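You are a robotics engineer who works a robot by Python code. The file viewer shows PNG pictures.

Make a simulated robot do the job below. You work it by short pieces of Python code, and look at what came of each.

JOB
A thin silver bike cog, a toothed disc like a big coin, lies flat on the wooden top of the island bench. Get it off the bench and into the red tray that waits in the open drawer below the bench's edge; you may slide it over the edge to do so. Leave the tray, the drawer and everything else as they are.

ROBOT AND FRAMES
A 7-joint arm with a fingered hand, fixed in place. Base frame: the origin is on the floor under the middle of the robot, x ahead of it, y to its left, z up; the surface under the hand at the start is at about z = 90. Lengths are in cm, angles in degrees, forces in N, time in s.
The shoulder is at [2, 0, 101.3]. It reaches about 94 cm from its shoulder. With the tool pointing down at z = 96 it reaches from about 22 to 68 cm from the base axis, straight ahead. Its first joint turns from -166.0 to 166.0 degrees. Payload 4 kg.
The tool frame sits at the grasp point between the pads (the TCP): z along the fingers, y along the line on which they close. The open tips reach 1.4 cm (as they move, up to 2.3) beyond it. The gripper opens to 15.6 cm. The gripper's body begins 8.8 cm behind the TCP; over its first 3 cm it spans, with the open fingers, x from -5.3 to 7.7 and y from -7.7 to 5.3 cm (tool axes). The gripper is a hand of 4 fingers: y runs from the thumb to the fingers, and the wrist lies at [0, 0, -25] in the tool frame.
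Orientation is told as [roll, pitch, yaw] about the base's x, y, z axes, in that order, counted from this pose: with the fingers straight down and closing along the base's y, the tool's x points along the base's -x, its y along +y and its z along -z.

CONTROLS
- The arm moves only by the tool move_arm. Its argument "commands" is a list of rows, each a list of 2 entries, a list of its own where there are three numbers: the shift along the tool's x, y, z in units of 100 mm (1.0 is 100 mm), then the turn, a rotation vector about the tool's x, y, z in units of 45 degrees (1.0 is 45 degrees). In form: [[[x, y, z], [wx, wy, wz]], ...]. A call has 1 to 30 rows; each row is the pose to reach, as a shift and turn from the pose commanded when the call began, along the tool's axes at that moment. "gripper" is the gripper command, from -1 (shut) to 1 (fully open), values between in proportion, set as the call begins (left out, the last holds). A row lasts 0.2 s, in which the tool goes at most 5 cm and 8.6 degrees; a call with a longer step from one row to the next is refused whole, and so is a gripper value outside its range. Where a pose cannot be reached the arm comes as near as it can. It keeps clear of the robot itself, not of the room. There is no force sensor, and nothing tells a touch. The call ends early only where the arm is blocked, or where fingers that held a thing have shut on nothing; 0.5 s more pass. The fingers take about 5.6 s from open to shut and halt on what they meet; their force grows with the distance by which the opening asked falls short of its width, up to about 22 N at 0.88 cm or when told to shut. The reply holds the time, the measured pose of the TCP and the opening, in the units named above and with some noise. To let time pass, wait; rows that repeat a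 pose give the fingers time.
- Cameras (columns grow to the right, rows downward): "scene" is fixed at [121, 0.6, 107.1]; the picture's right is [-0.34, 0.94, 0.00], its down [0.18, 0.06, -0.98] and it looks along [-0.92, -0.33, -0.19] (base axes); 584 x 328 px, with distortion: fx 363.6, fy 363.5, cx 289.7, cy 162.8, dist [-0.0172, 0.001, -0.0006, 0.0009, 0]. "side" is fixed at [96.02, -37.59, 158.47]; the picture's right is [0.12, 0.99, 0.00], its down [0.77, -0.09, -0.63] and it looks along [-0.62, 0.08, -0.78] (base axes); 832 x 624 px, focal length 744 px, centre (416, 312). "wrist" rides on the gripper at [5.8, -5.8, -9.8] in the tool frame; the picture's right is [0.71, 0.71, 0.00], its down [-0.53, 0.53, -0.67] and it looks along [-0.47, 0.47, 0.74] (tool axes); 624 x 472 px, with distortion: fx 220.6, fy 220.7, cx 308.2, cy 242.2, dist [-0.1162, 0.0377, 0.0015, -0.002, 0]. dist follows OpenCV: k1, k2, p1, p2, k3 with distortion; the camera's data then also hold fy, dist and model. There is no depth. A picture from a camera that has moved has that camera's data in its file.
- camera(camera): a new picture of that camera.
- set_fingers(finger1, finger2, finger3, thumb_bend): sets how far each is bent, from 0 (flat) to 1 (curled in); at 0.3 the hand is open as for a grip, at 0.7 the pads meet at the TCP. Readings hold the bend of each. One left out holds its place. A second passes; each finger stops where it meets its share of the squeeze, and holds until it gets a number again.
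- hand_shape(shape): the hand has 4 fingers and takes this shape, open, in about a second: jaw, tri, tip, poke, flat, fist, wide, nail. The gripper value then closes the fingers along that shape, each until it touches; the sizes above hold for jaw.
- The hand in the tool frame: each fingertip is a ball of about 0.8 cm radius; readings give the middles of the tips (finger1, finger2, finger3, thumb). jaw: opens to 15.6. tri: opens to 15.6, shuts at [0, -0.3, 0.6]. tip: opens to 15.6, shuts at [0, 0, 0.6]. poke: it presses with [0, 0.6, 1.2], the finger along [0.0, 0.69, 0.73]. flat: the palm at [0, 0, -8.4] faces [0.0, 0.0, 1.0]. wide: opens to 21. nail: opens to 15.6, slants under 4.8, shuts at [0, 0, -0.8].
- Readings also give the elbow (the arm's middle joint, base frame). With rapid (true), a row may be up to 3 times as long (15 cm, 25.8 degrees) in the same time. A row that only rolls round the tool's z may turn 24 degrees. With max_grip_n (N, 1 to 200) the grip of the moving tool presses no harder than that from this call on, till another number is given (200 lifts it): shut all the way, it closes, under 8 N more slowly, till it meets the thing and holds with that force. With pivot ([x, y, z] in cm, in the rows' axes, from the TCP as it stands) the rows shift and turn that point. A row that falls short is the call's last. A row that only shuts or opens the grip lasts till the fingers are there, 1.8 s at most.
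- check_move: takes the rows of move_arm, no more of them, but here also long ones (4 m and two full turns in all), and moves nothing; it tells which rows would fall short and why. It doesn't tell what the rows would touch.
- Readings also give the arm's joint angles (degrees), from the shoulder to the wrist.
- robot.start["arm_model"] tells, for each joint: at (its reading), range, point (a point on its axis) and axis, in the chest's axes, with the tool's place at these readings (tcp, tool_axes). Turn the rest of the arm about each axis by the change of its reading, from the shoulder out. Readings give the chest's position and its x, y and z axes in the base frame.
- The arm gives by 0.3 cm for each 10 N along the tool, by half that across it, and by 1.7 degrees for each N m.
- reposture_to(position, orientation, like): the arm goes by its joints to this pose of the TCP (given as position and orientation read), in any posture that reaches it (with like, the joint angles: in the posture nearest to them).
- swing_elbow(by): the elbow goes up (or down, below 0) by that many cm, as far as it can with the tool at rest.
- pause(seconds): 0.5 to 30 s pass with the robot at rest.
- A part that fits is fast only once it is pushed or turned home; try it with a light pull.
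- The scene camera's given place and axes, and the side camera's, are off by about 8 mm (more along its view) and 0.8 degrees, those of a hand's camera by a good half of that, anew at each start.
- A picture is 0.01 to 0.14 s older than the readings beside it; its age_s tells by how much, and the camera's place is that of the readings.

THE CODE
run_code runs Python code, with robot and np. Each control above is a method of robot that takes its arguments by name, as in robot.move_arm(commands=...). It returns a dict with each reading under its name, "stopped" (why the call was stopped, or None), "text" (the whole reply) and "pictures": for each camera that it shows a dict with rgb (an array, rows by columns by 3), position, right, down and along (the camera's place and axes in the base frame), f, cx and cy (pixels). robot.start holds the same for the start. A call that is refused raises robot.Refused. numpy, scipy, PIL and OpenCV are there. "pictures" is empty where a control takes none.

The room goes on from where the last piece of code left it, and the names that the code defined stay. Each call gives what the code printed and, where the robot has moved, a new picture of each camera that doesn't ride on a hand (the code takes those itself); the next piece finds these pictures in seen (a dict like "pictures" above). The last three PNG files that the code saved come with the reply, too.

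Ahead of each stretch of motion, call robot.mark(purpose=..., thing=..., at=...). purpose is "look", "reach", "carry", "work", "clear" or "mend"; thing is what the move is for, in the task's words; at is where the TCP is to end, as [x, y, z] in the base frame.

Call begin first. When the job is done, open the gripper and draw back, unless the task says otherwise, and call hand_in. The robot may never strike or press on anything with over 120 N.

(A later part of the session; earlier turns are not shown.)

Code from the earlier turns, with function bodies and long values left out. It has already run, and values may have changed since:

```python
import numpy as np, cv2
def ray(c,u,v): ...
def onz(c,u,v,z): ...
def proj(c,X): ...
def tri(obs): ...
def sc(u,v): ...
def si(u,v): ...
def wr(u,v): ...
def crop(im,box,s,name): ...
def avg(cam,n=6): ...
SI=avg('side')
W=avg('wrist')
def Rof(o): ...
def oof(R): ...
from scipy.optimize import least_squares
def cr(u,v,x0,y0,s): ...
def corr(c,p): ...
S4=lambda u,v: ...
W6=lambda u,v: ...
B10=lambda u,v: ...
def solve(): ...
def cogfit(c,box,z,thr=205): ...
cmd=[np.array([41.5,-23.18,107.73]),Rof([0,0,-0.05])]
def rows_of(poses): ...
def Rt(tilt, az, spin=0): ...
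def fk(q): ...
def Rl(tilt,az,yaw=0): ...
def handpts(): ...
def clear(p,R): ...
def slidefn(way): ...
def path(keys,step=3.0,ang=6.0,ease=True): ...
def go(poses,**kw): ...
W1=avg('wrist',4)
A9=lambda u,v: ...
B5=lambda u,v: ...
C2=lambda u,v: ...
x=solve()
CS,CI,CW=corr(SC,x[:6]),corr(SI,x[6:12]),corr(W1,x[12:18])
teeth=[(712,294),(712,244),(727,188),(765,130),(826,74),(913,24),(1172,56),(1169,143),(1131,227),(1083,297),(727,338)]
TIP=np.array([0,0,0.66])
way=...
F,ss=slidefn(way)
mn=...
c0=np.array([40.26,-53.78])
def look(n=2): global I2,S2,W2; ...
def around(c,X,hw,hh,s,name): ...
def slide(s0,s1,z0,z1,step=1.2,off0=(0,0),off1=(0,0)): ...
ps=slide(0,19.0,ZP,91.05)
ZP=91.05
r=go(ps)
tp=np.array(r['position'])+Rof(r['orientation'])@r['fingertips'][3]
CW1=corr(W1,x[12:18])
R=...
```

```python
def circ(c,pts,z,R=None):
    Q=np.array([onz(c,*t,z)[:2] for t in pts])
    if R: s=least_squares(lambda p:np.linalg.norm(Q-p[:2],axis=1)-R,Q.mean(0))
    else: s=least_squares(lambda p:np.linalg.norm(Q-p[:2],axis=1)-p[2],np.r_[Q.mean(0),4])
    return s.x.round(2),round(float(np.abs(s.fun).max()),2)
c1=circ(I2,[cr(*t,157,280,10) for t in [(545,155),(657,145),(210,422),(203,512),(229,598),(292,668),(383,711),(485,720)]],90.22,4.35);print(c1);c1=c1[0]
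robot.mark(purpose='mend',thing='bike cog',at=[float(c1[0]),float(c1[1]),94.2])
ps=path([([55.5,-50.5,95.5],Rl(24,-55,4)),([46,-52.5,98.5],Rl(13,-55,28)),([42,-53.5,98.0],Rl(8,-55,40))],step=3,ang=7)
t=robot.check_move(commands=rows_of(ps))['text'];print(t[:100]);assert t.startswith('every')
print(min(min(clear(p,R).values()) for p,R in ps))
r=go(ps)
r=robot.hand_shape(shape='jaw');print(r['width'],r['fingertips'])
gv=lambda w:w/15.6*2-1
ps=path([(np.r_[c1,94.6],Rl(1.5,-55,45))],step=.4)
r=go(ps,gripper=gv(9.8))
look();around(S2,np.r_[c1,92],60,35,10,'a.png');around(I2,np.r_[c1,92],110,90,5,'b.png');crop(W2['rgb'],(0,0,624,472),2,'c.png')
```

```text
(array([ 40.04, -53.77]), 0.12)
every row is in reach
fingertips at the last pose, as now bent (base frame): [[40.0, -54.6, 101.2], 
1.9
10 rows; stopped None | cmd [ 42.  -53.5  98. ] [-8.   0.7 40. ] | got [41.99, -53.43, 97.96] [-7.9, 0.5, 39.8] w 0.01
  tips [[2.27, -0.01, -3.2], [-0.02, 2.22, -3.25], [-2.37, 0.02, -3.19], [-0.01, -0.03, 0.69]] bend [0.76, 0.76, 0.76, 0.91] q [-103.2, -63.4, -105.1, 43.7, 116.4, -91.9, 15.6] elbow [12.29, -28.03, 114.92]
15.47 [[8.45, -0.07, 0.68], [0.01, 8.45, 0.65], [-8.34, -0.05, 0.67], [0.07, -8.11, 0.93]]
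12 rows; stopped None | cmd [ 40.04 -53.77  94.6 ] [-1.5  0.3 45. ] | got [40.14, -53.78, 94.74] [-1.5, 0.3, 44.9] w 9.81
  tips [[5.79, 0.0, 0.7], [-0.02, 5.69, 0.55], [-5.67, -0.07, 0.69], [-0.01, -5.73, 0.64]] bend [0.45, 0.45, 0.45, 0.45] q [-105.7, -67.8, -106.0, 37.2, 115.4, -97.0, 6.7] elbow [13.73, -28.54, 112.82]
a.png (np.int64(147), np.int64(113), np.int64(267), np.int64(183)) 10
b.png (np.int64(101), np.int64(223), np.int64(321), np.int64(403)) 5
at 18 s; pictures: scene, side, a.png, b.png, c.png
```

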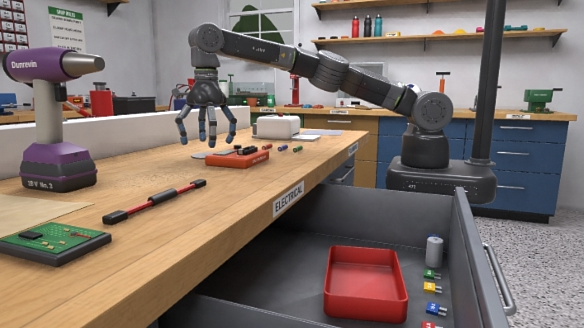

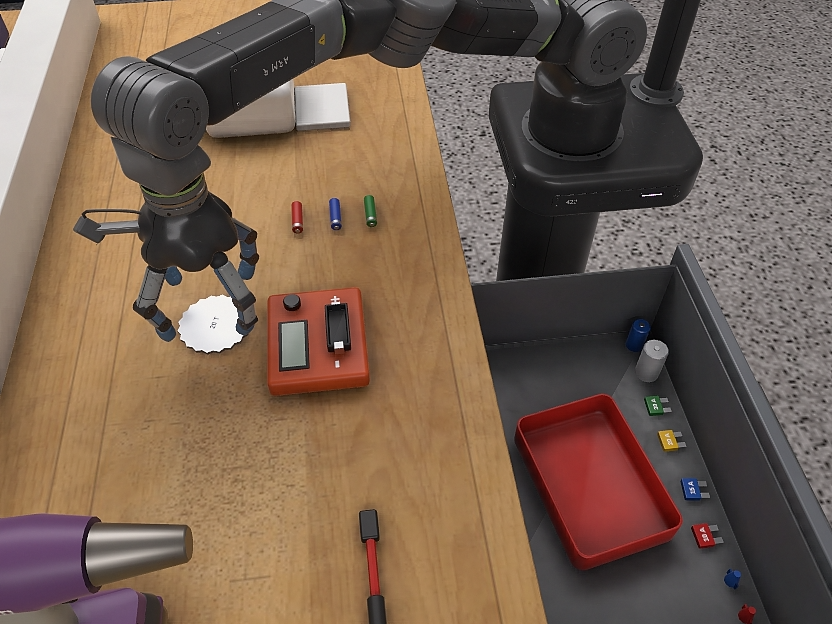

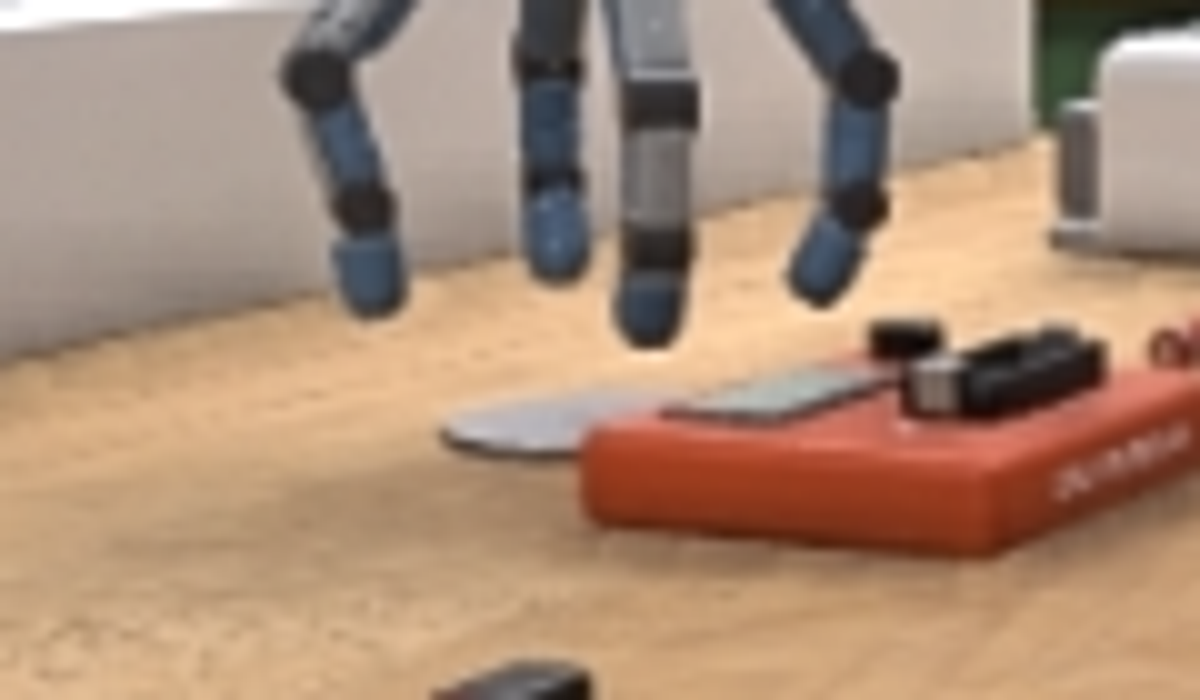

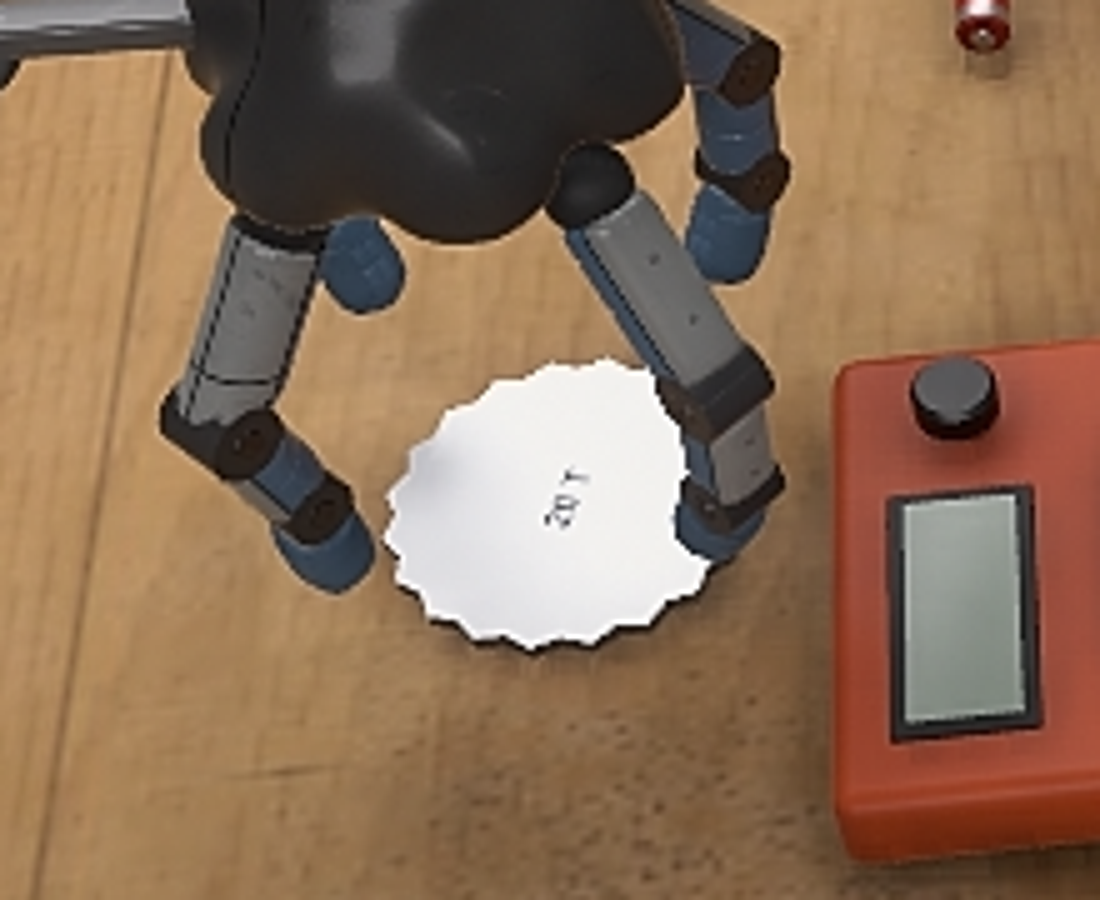

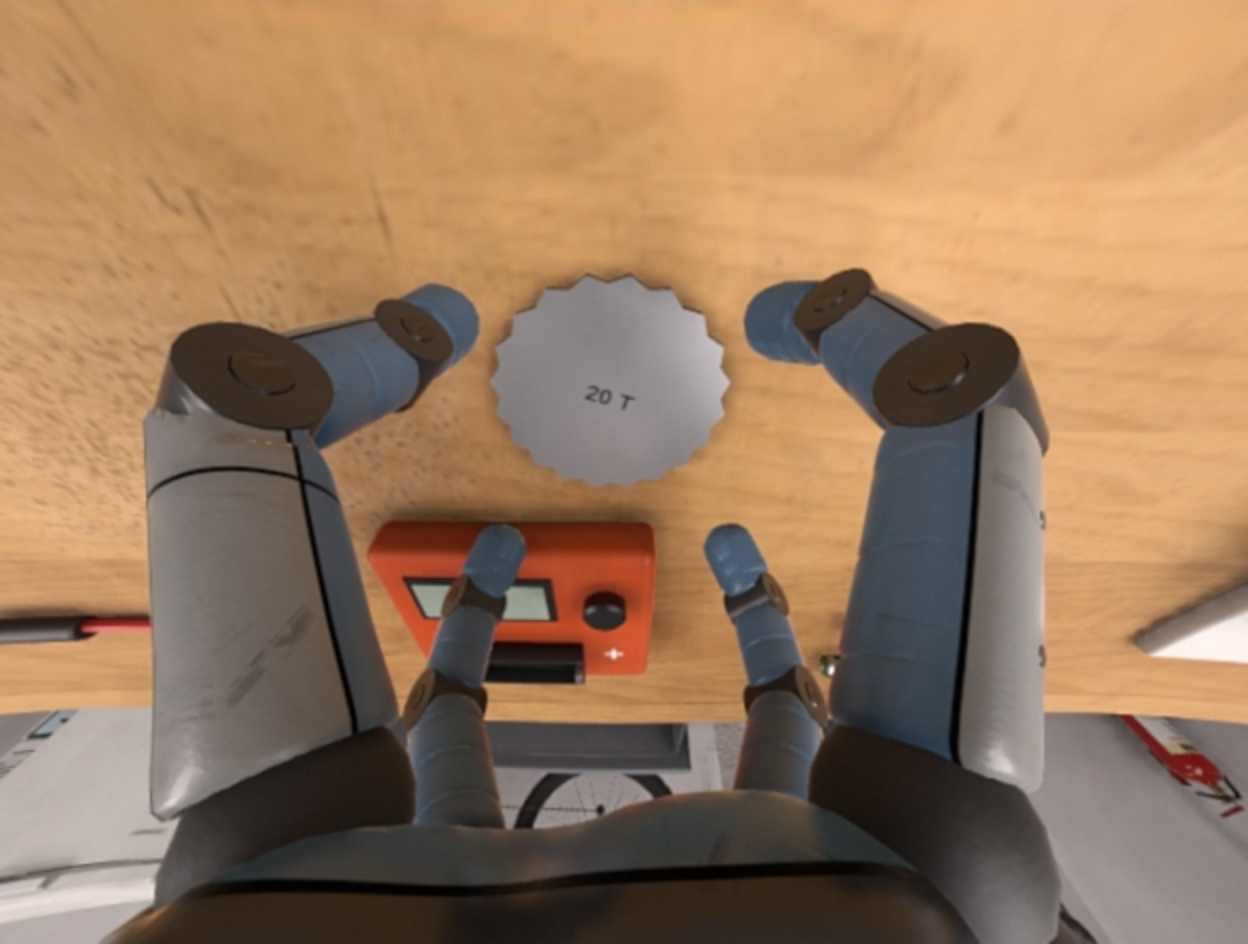

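```python
tt=[C2(*t) for t in [(588,276),(631,276),(671,290),(703,315),(724,347),(731,381),(724,415),(708,443),(684,465),(656,480),(625,487),(592,486),(561,479),(533,464),(511,441),(496,413),(491,380),(497,346),(517,315),(548,290)]]
for z in(90.0,90.25,90.5): print(z,circ(W2,tt,z))
print('tester',onz(W2,*C2(654,560),92.5).round(2),onz(W2,*C2(647,668),92.5).round(2),'batt',onz(W2,*C2(821,664),90.8).round(2))
c1=circ(W2,tt,90.3)[0][:2]
RV=Rl(0,0,45)
robot.mark(purpose='reach',thing='bike cog',at=[float(c1[0]),float(c1[1]),91.62])
ps=[(np.r_[c1,z],Rl(t,-55,45)) for z,t in[(94.1,1),(93.3,.4),(92.6,0),(92.1,0),(91.8,0),(91.62,0)]]
r=go(ps)
look();print(W2['position'],W2['along']);around(S2,np.r_[c1,92],60,35,10,'a.png');around(I2,np.r_[c1,92],110,90,5,'b.png');crop(W2['rgb'],(160,110,460,320),4,'c.png')
```

```text
90.0 (array([ 40.29, -53.6 ,   4.42]), 0.08)
90.25 (array([ 40.29, -53.74,   4.35]), 0.08)
90.5 (array([ 40.28, -53.88,   4.27]), 0.08)
tester [ 38.52 -47.34  92.5 ] [ 38.44 -37.68  92.5 ] batt [ 26.62 -34.32  90.8 ]
6 rows; stopped None | cmd [ 40.28 -53.77  91.62] [ 0.  0. 45.] | got [40.28, -53.85, 91.54] [0.0, 0.0, 44.9] w 9.81
  tips [[5.79, 0.0, 0.7], [-0.02, 5.69, 0.55], [-5.67, -0.07, 0.69], [-0.01, -5.73, 0.64]] bend [0.45, 0.45, 0.45, 0.45] q [-106.4, -69.3, -109.7, 37.4, 117.9, -95.1, 6.5] elbow [13.9, -28.49, 111.73]
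[ 40.01315195 -61.85703582 101.19339254] [ 0.00227963  0.66878114 -0.74343576]
a.png (np.int64(146), np.int64(113), np.int64(266), np.int64(183)) 10
b.png (np.int64(101), np.int64(224), np.int64(321), np.int64(404)) 5
at 20 s; pictures: scene, side, a.png, b.png, c.png
```

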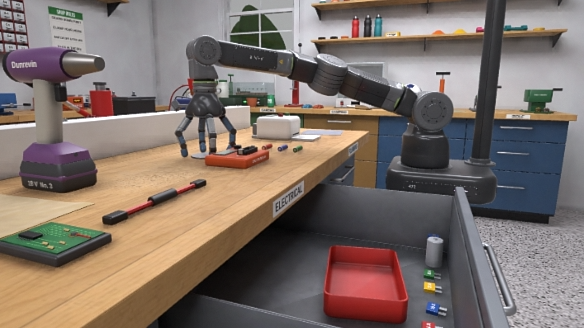

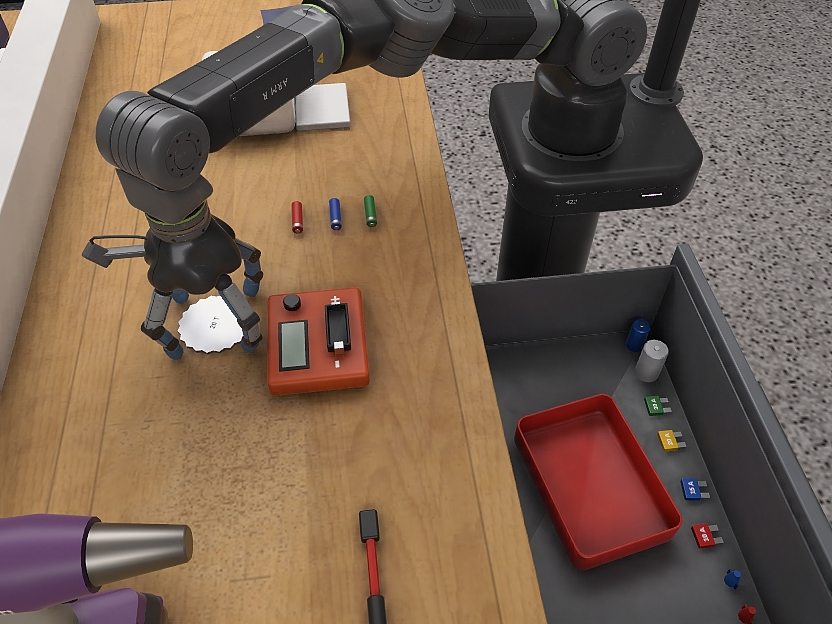

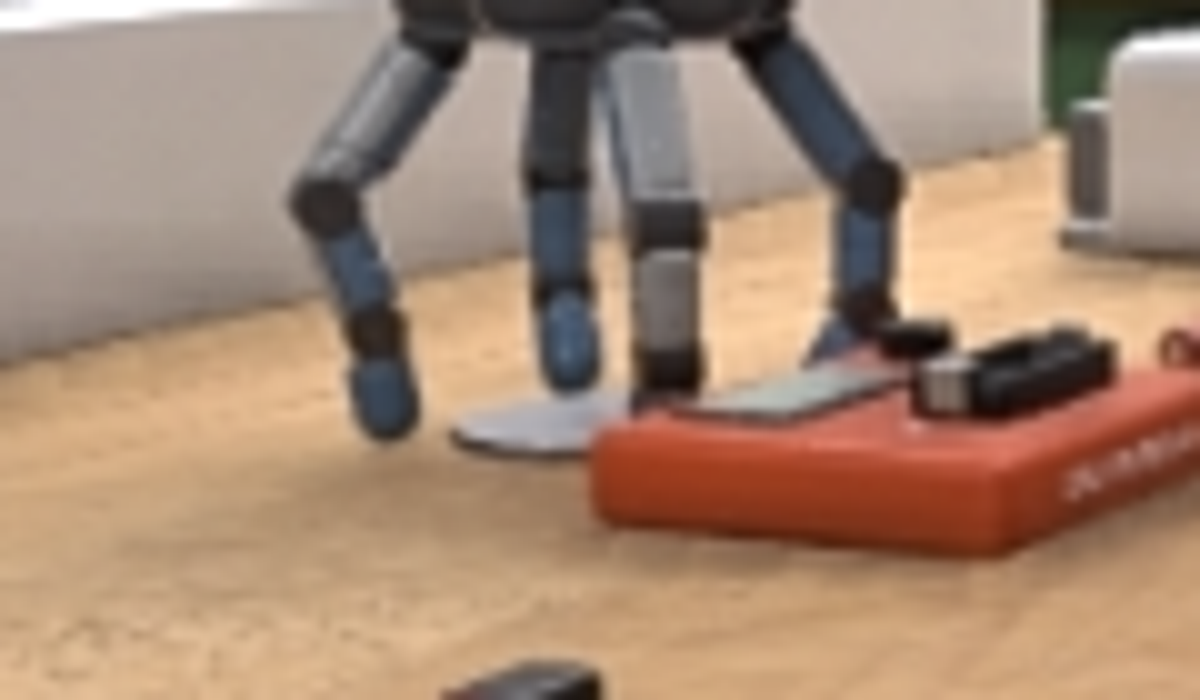

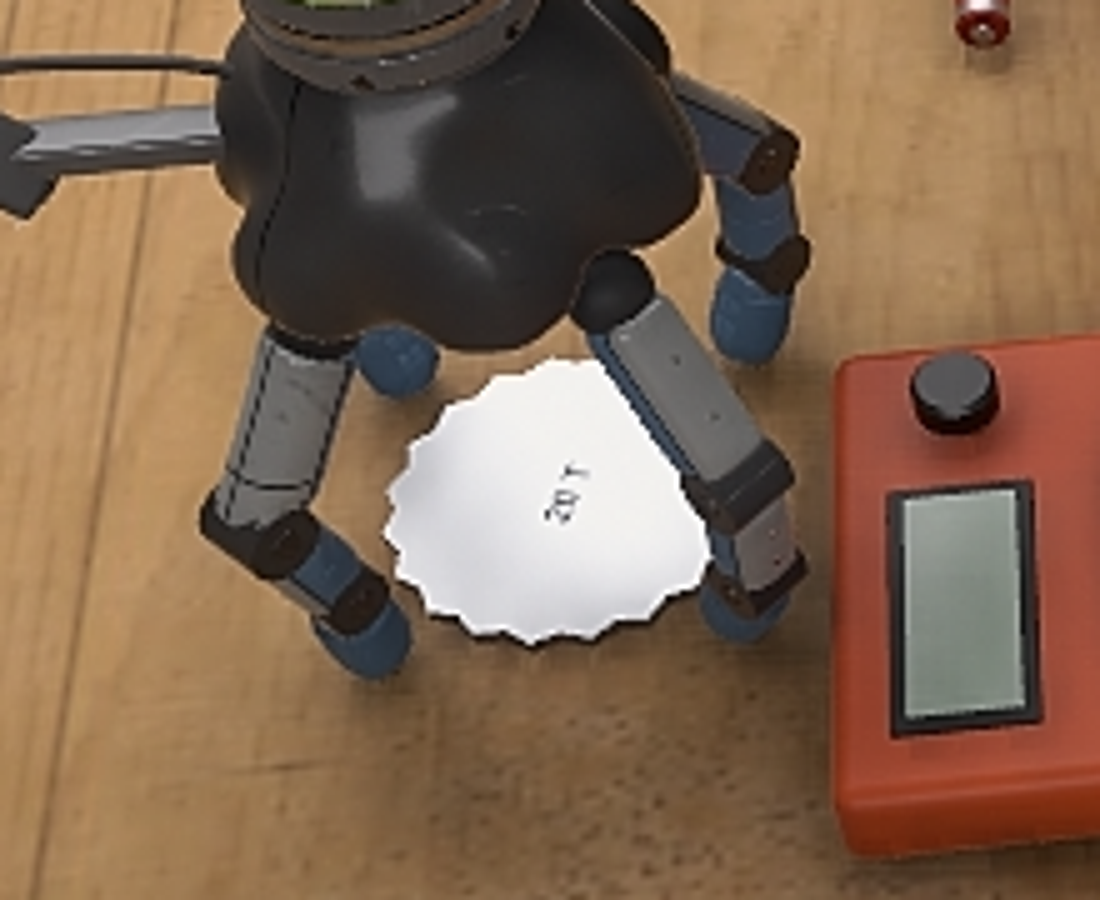

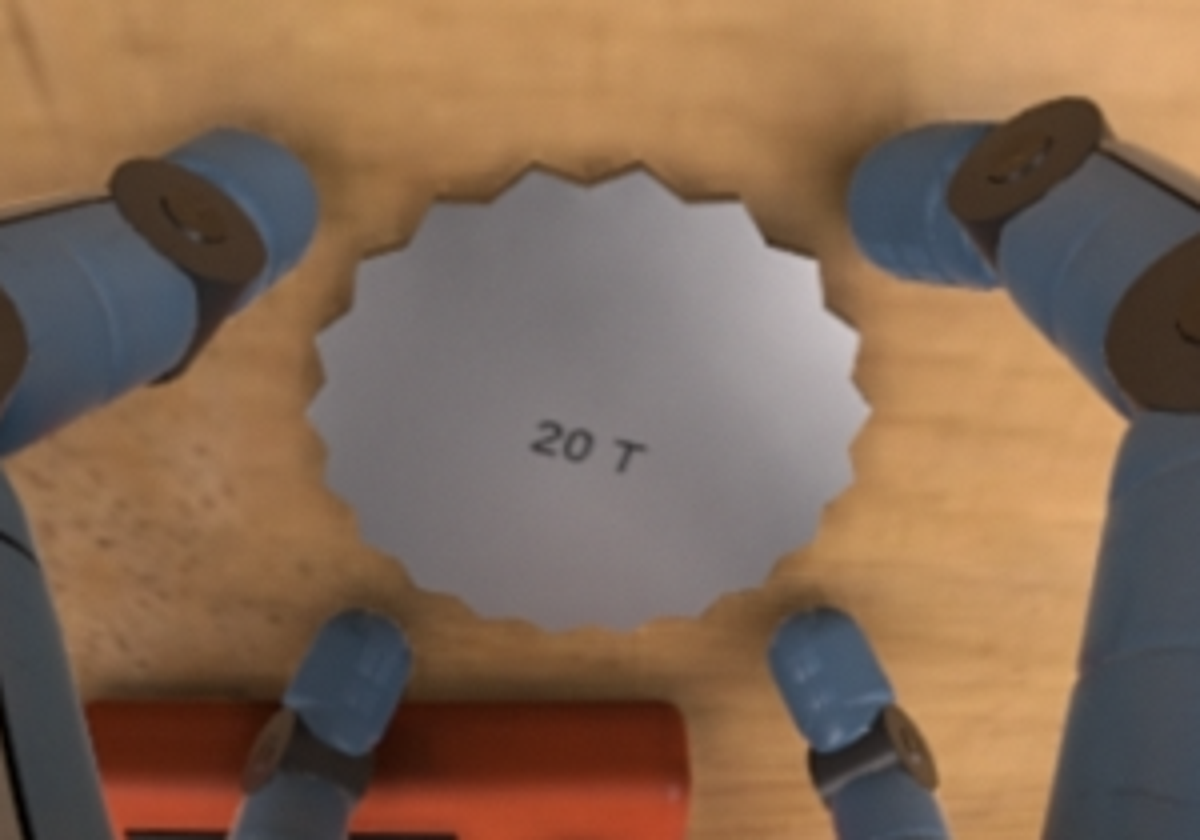

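```python
Rs=Rof([0,0,0])
def wcam(p,R):
    c=dict(W);a=np.array([-0.4727,0.4727,0.7436]);rr=np.array([.7071,.7071,0]);d=np.cross(a,rr)
    c['position']=np.array(p)+R@[5.84,-5.84,-9.82];c['right']=R@rr;c['down']=R@d;c['along']=R@a
    return corr(c,x[12:18])
def zfit(c,pts,R=4.35):
    def f(p):
        Q=np.array([onz(c,*t,p[2])[:2] for t in pts]);return np.linalg.norm(Q-p[:2],axis=1)-R
    s=least_squares(f,np.r_[np.mean([onz(c,*t,90.3)[:2] for t in pts],0),90.3]);return s.x.round(2),round(float(np.abs(s.fun).max()),2)
tn=[cr(*t,160,110,4) for t in [(535,168),(641,168),(741,203),(816,262),(860,335),(872,411),(854,484),(816,542),(763,588),(699,617),(628,632),(553,633),(478,619),(413,588),(361,542),(323,484),(305,414),(314,339),(356,265),(435,203)]]
tpz=[C2(*t) for t in [(638,296),(693,310),(738,336),(585,304),(540,324),(510,354),(498,388),(500,421),(635,518),(600,513)]]
print('press, cmd pose',zfit(wcam([40.13,-53.77,91.43],Rof([-1.3,-11,0.1])),tpz))
print('hover, cmd pose',zfit(wcam([40.04,-53.77,94.6],Rl(1.5,-55,45)),tt))
print('now, cmd pose',zfit(wcam(*cmd),tn),'reading',zfit(W2,tn))
print('first hover',zfit(wcam([47.88,-54.66,94.13],Rl(18,-15)),[C2(*t) for t in teeth]))
```

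```text
press, cmd pose (array([ 39.84, -53.34,  89.79]), 0.06)
hover, cmd pose (array([ 40.16, -53.48,  90.13]), 0.08)
now, cmd pose (array([ 40.18, -53.6 ,  90.23]), 0.04) reading (array([ 40.12, -53.71,  90.24]), 0.05)
first hover (array([ 40.24, -53.68,  90.25]), 0.04)
at 20 s; pictures: none, as the robot has not moved
```

```python
robot.mark(purpose='reach',thing='bike cog',at=[40.2,-53.7,91.36])
r=go([([40.24,-53.73,91.52],RV),([40.2,-53.7,91.45],RV),([40.2,-53.7,91.4],RV),([40.2,-53.7,91.36],RV)],gripper=gv(8.6))
look();print(W2['position'],W2['along']);around(S2,np.r_[c1,92],60,35,10,'a.png');around(I2,np.r_[c1,92],110,90,5,'b.png');crop(W2['rgb'],(160,110,460,320),4,'c.png')
```

```text
4 rows; stopped None | cmd [ 40.2  -53.7   91.36] [ 0.  0. 45.] | got [40.16, -53.76, 91.44] [0.0, 0.1, 44.8] w 8.64
  tips [[5.15, -0.06, 0.54], [0.0, 5.01, 0.62], [-5.07, -0.05, 0.59], [-0.07, -5.15, 0.77]] bend [0.48, 0.48, 0.48, 0.48] q [-105.9, -69.1, -109.6, 38.4, 117.9, -94.9, 7.0] elbow [13.9, -28.79, 111.62]
[ 40.03327523 -61.77695875 101.14340391] [ 0.00238017  0.66808042 -0.74403665]
a.png (np.int64(146), np.int64(113), np.int64(266), np.int64(183)) 10
b.png (np.int64(101), np.int64(224), np.int64(321), np.int64(404)) 5
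at 21 s; pictures: scene, side, a.png, b.png, c.png
```

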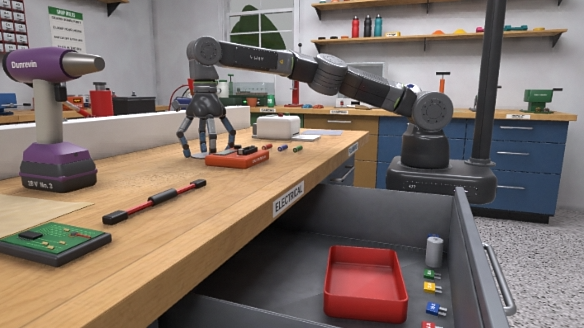

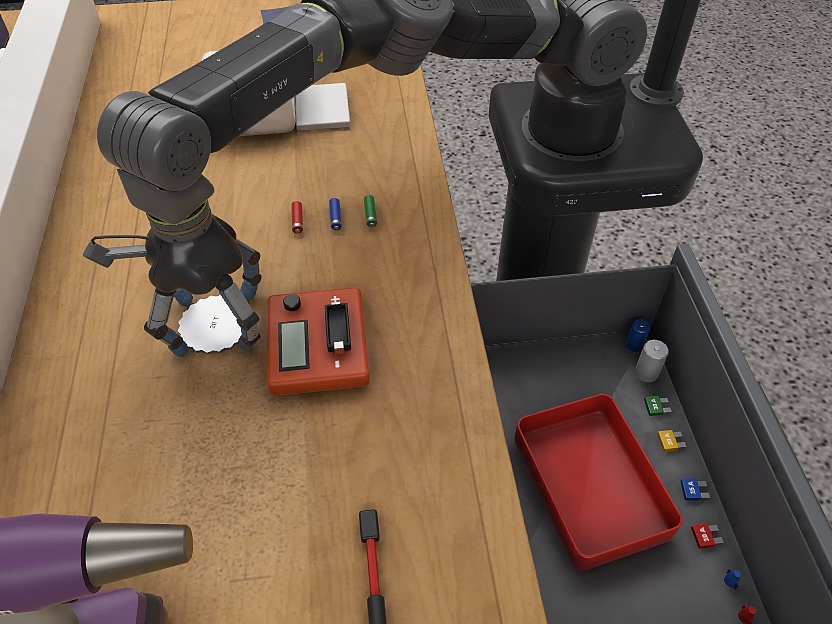

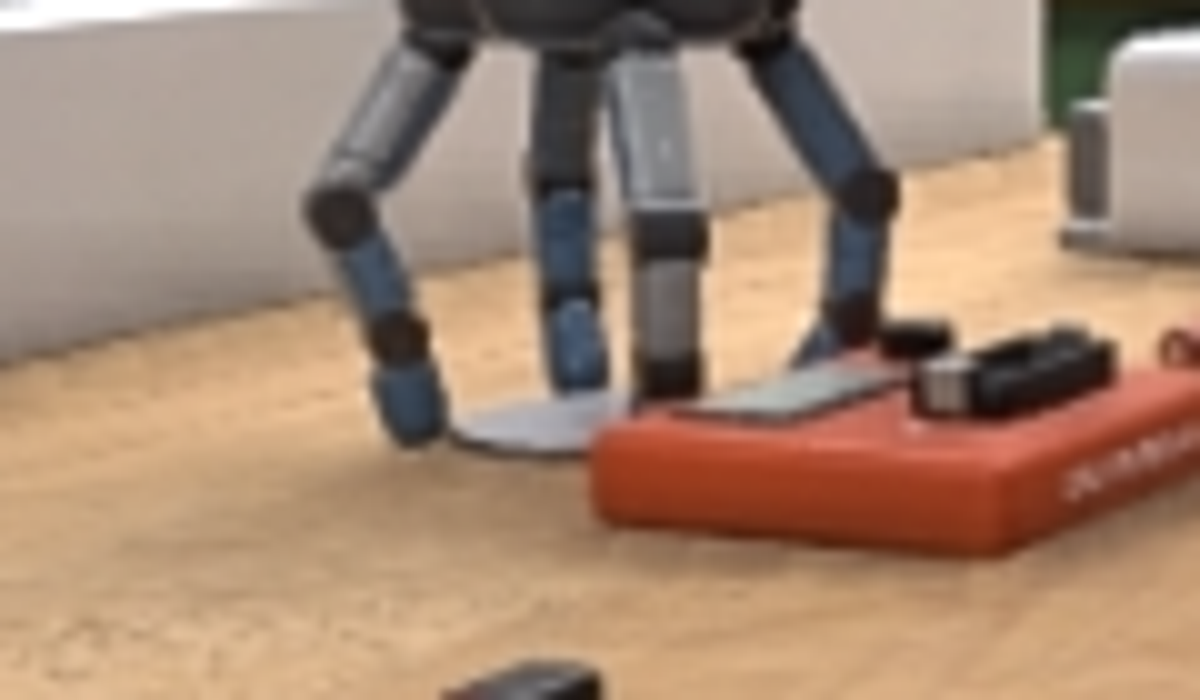

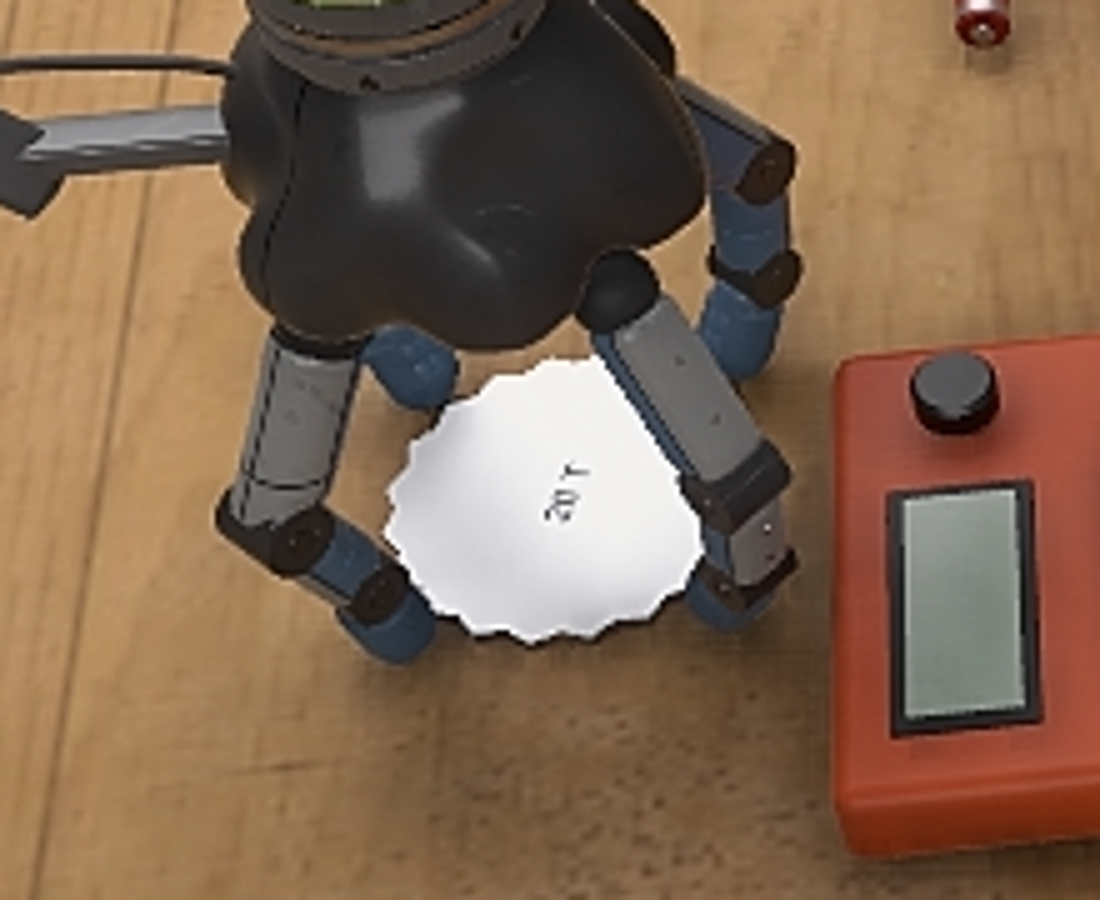

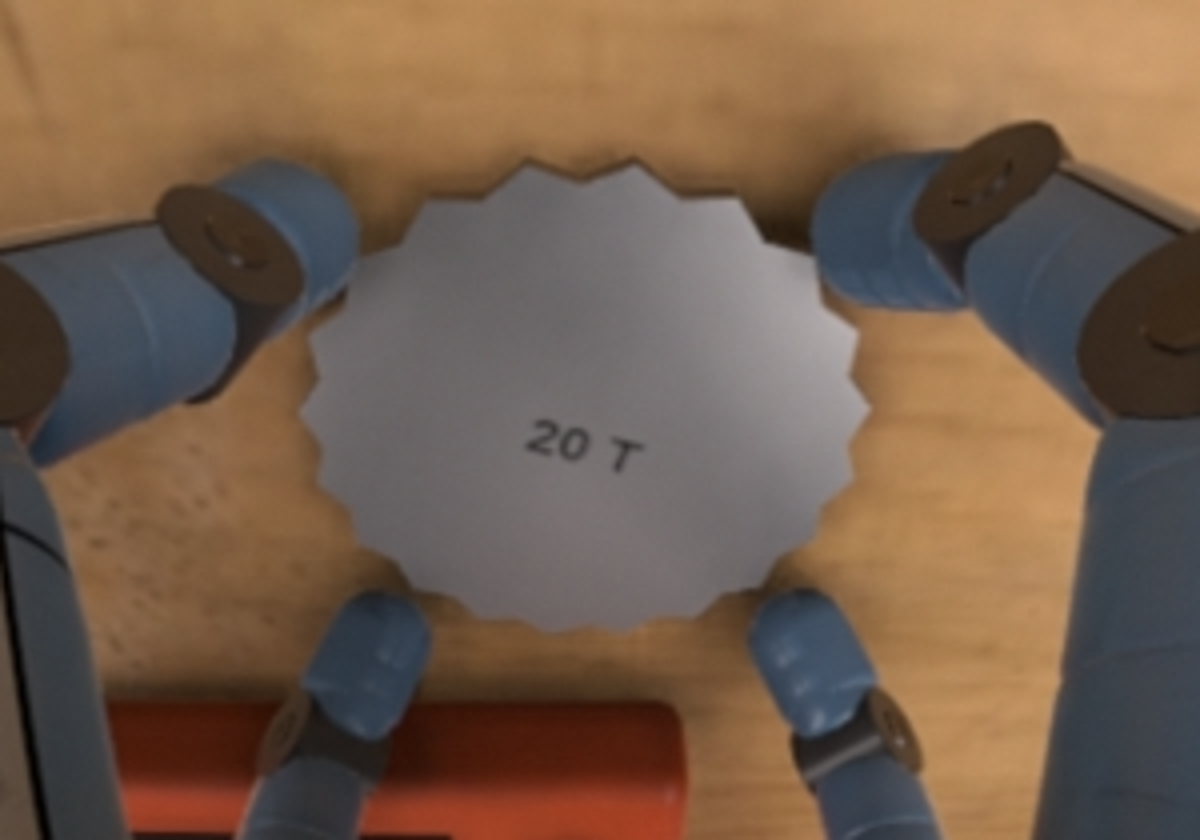

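```python
ZC=91.36
robot.mark(purpose='work',thing='bike cog',at=[32.1,-53.3,ZC])
r=go(path([([36,-54.2,ZC],RV),([33.1,-54.1,ZC],RV),([32.1,-53.3,ZC],RV)],step=1.0))
look();p=np.array(r['position']);around(S2,p,60,35,10,'a.png');around(I2,p,110,90,5,'b.png');crop(W2['rgb'],(160,110,460,370),4,'c.png')
```

```text
11 rows; stopped None | cmd [ 32.1  -53.3   91.36] [ 0.  0. 45.] | got [32.12, -53.31, 91.48] [0.0, 0.1, 44.9] w 8.6
  tips [[5.15, -0.02, 0.71], [0.0, 5.01, 0.62], [-4.99, -0.01, 0.57], [-0.07, -5.15, 0.77]] bend [0.48, 0.48, 0.48, 0.48] q [-87.4, -63.5, -106.3, 61.4, 120.8, -89.6, 10.0] elbow [4.08, -29.61, 115.13]
a.png (np.int64(164), np.int64(111), np.int64(284), np.int64(181)) 10
b.png (np.int64(109), np.int64(175), np.int64(329), np.int64(355)) 5
at 24 s; pictures: scene, side, a.png, b.png, c.png
```

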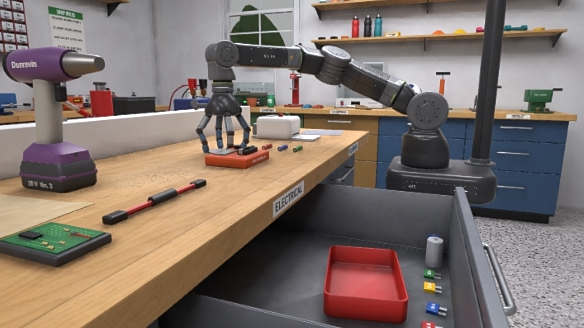

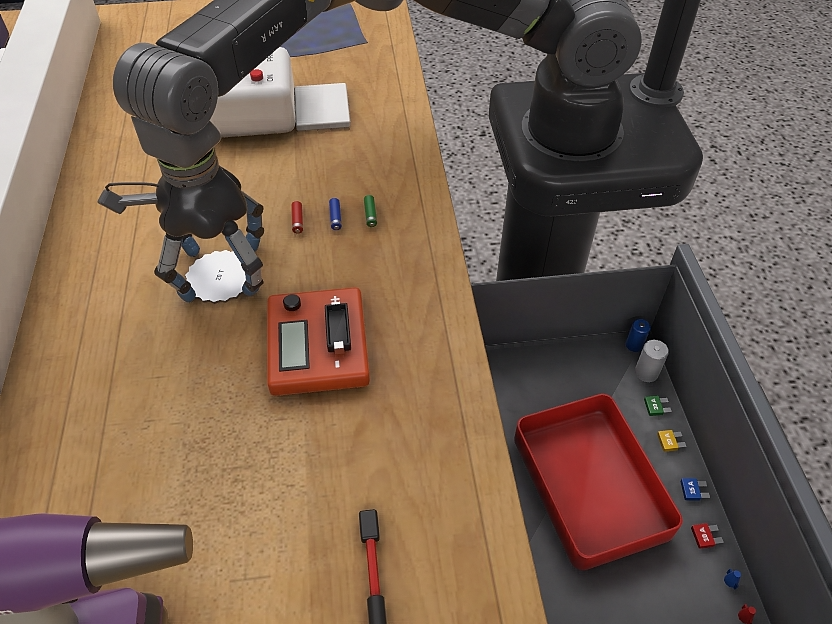

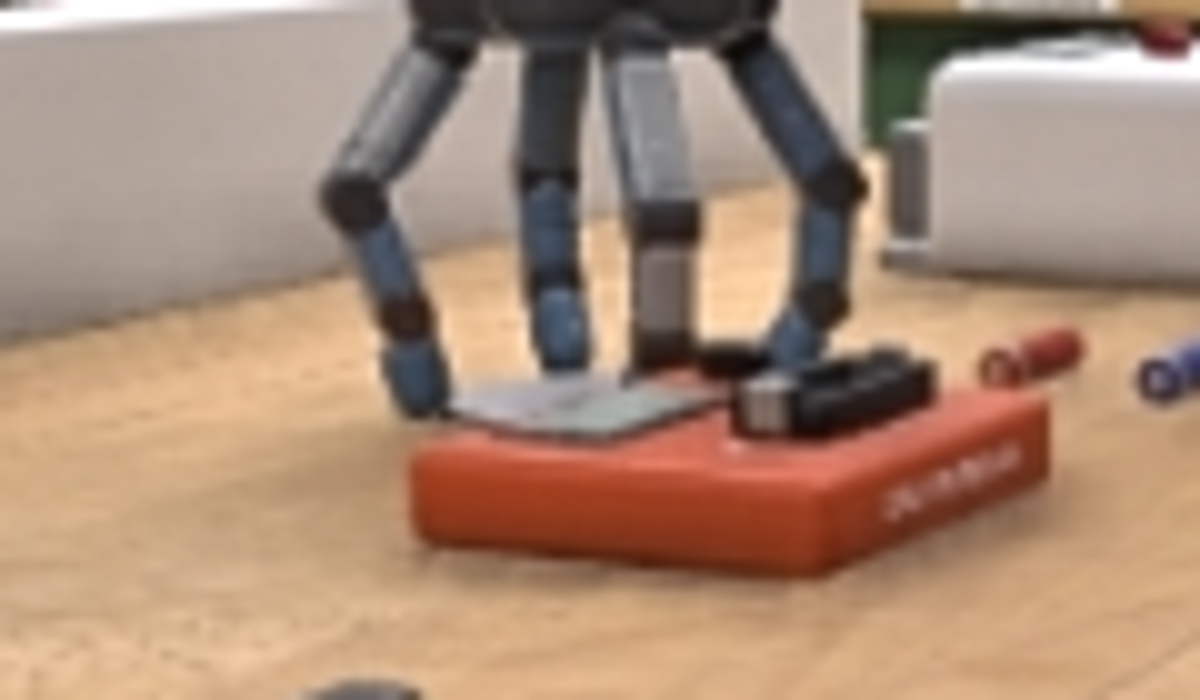

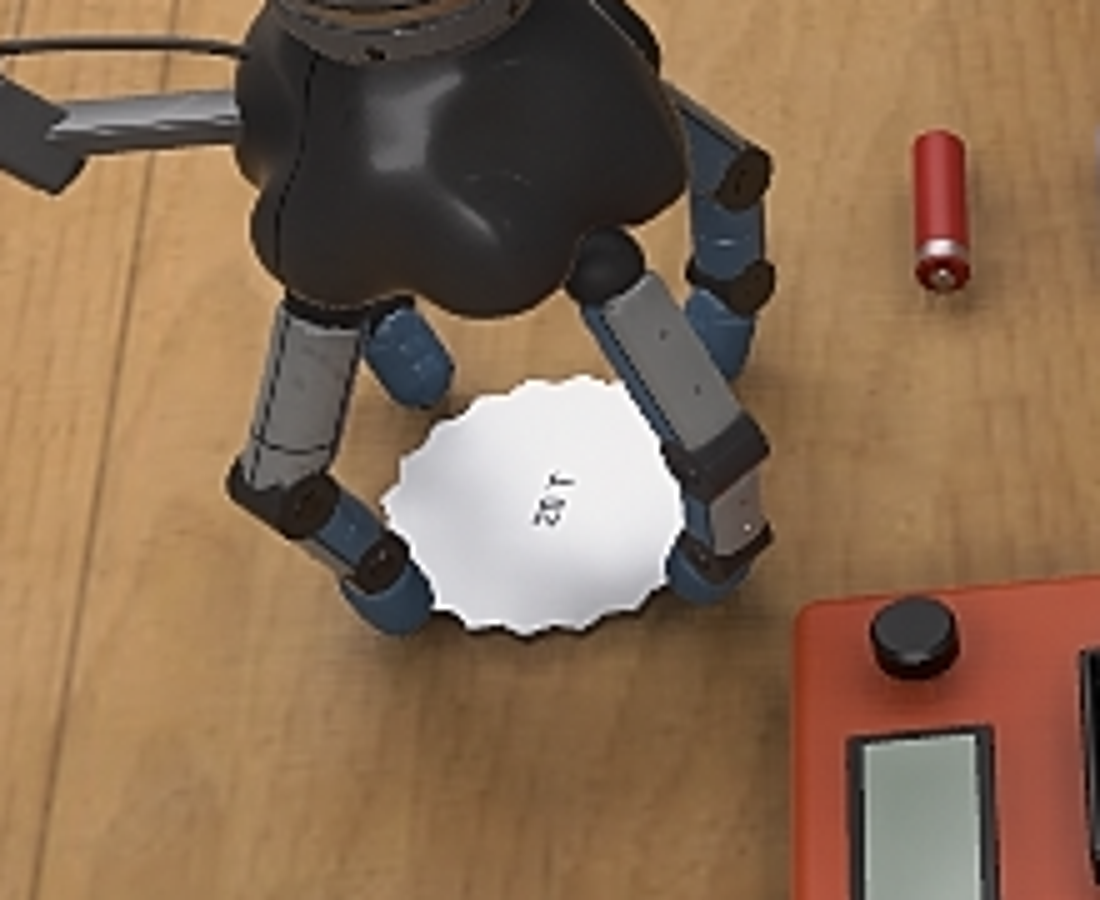

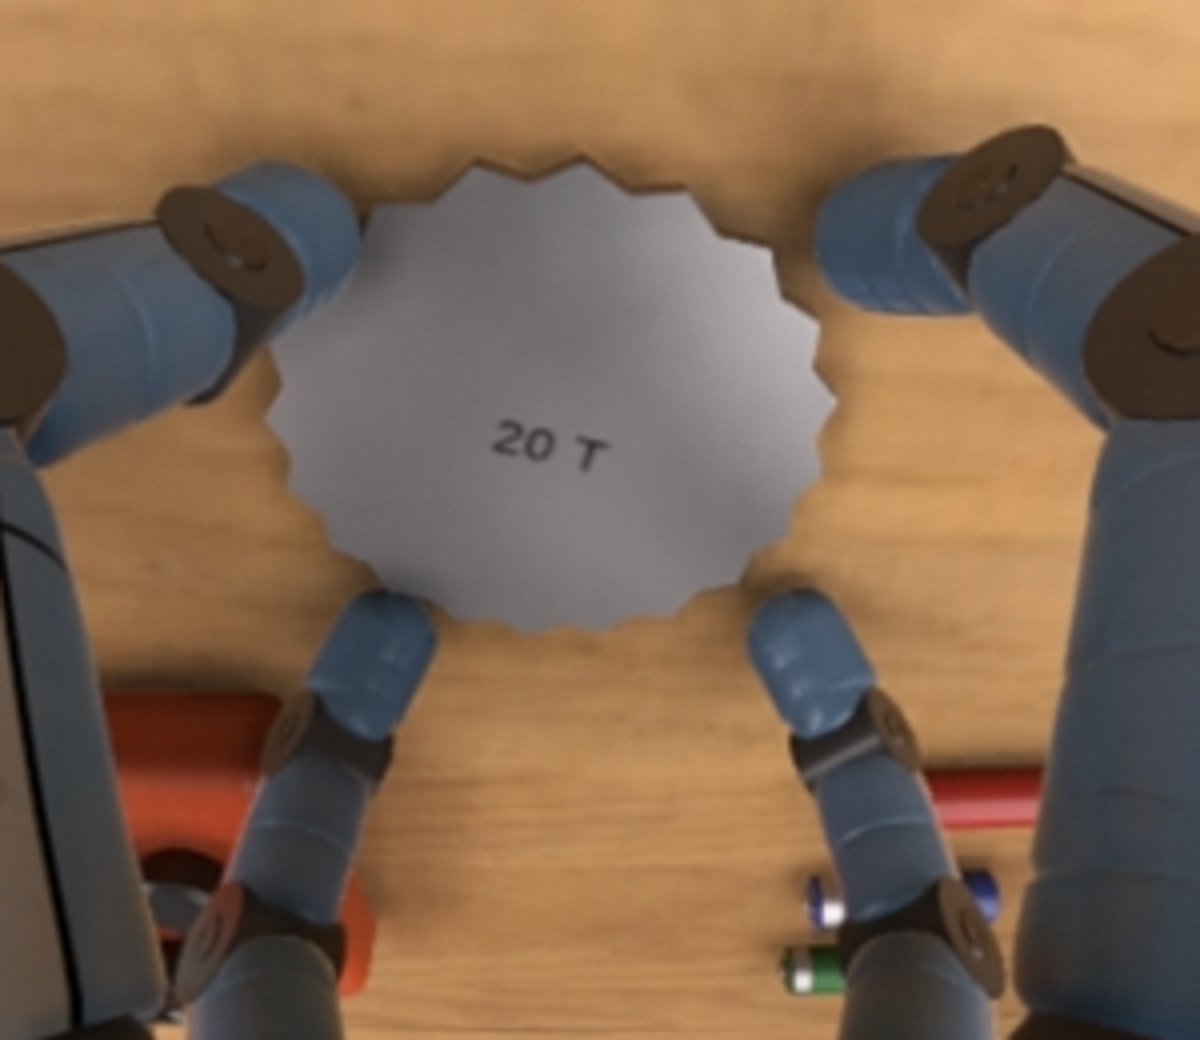

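```python
print('lane',onz(W2,*cr(783,968,160,110,4),90.7).round(2),onz(W2,*cr(807,902,160,110,4),90.7).round(2),onz(W2,*cr(375,930,160,110,4),90.3).round(2))
keys=[(32.15,-48),(32.15,-36),(32.2,-31.5),(33.2,-29.6),(36,-29.0),(42,-28.8),(44.9,-28.2),(46,-26.3)]
ps=path([([*k,ZC],RV) for k in keys],step=1.4)
t=robot.check_move(commands=rows_of(ps))['text'];print(len(ps),t[:60]);assert t.startswith('every')
robot.mark(purpose='work',thing='bike cog',at=[46,-26.3,ZC])
r=go(ps)
look();p=np.array(r['position']);around(S2,p,60,35,10,'a.png');around(I2,p,110,90,5,'b.png');crop(W2['rgb'],(160,110,460,370),4,'c.png')
```

```text
lane [ 26.45 -34.02  90.7 ] [ 26.48 -38.58  90.7 ] [ 38.58 -36.13  90.3 ]
30 every row is in reach
fingertips at the last pose, as now be
30 rows; stopped None | cmd [ 46.   -26.3   91.36] [ 0.  0. 45.] | got [45.93, -26.31, 91.59] [0.1, 0.2, 44.9] w 8.52
  tips [[5.15, -0.02, 0.71], [0.04, 5.04, 0.62], [-5.17, -0.03, 0.6], [-0.07, -5.15, 0.77]] bend [0.48, 0.49, 0.47, 0.49] q [-98.8, -52.6, -101.2, 91.6, 127.7, -80.2, 48.3] elbow [9.53, -25.59, 120.1]
a.png (np.int64(238), np.int64(126), np.int64(358), np.int64(196)) 10
b.png (np.int64(345), np.int64(242), np.int64(565), np.int64(422)) 5
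at 31 s; pictures: scene, side, a.png, b.png, c.png
```

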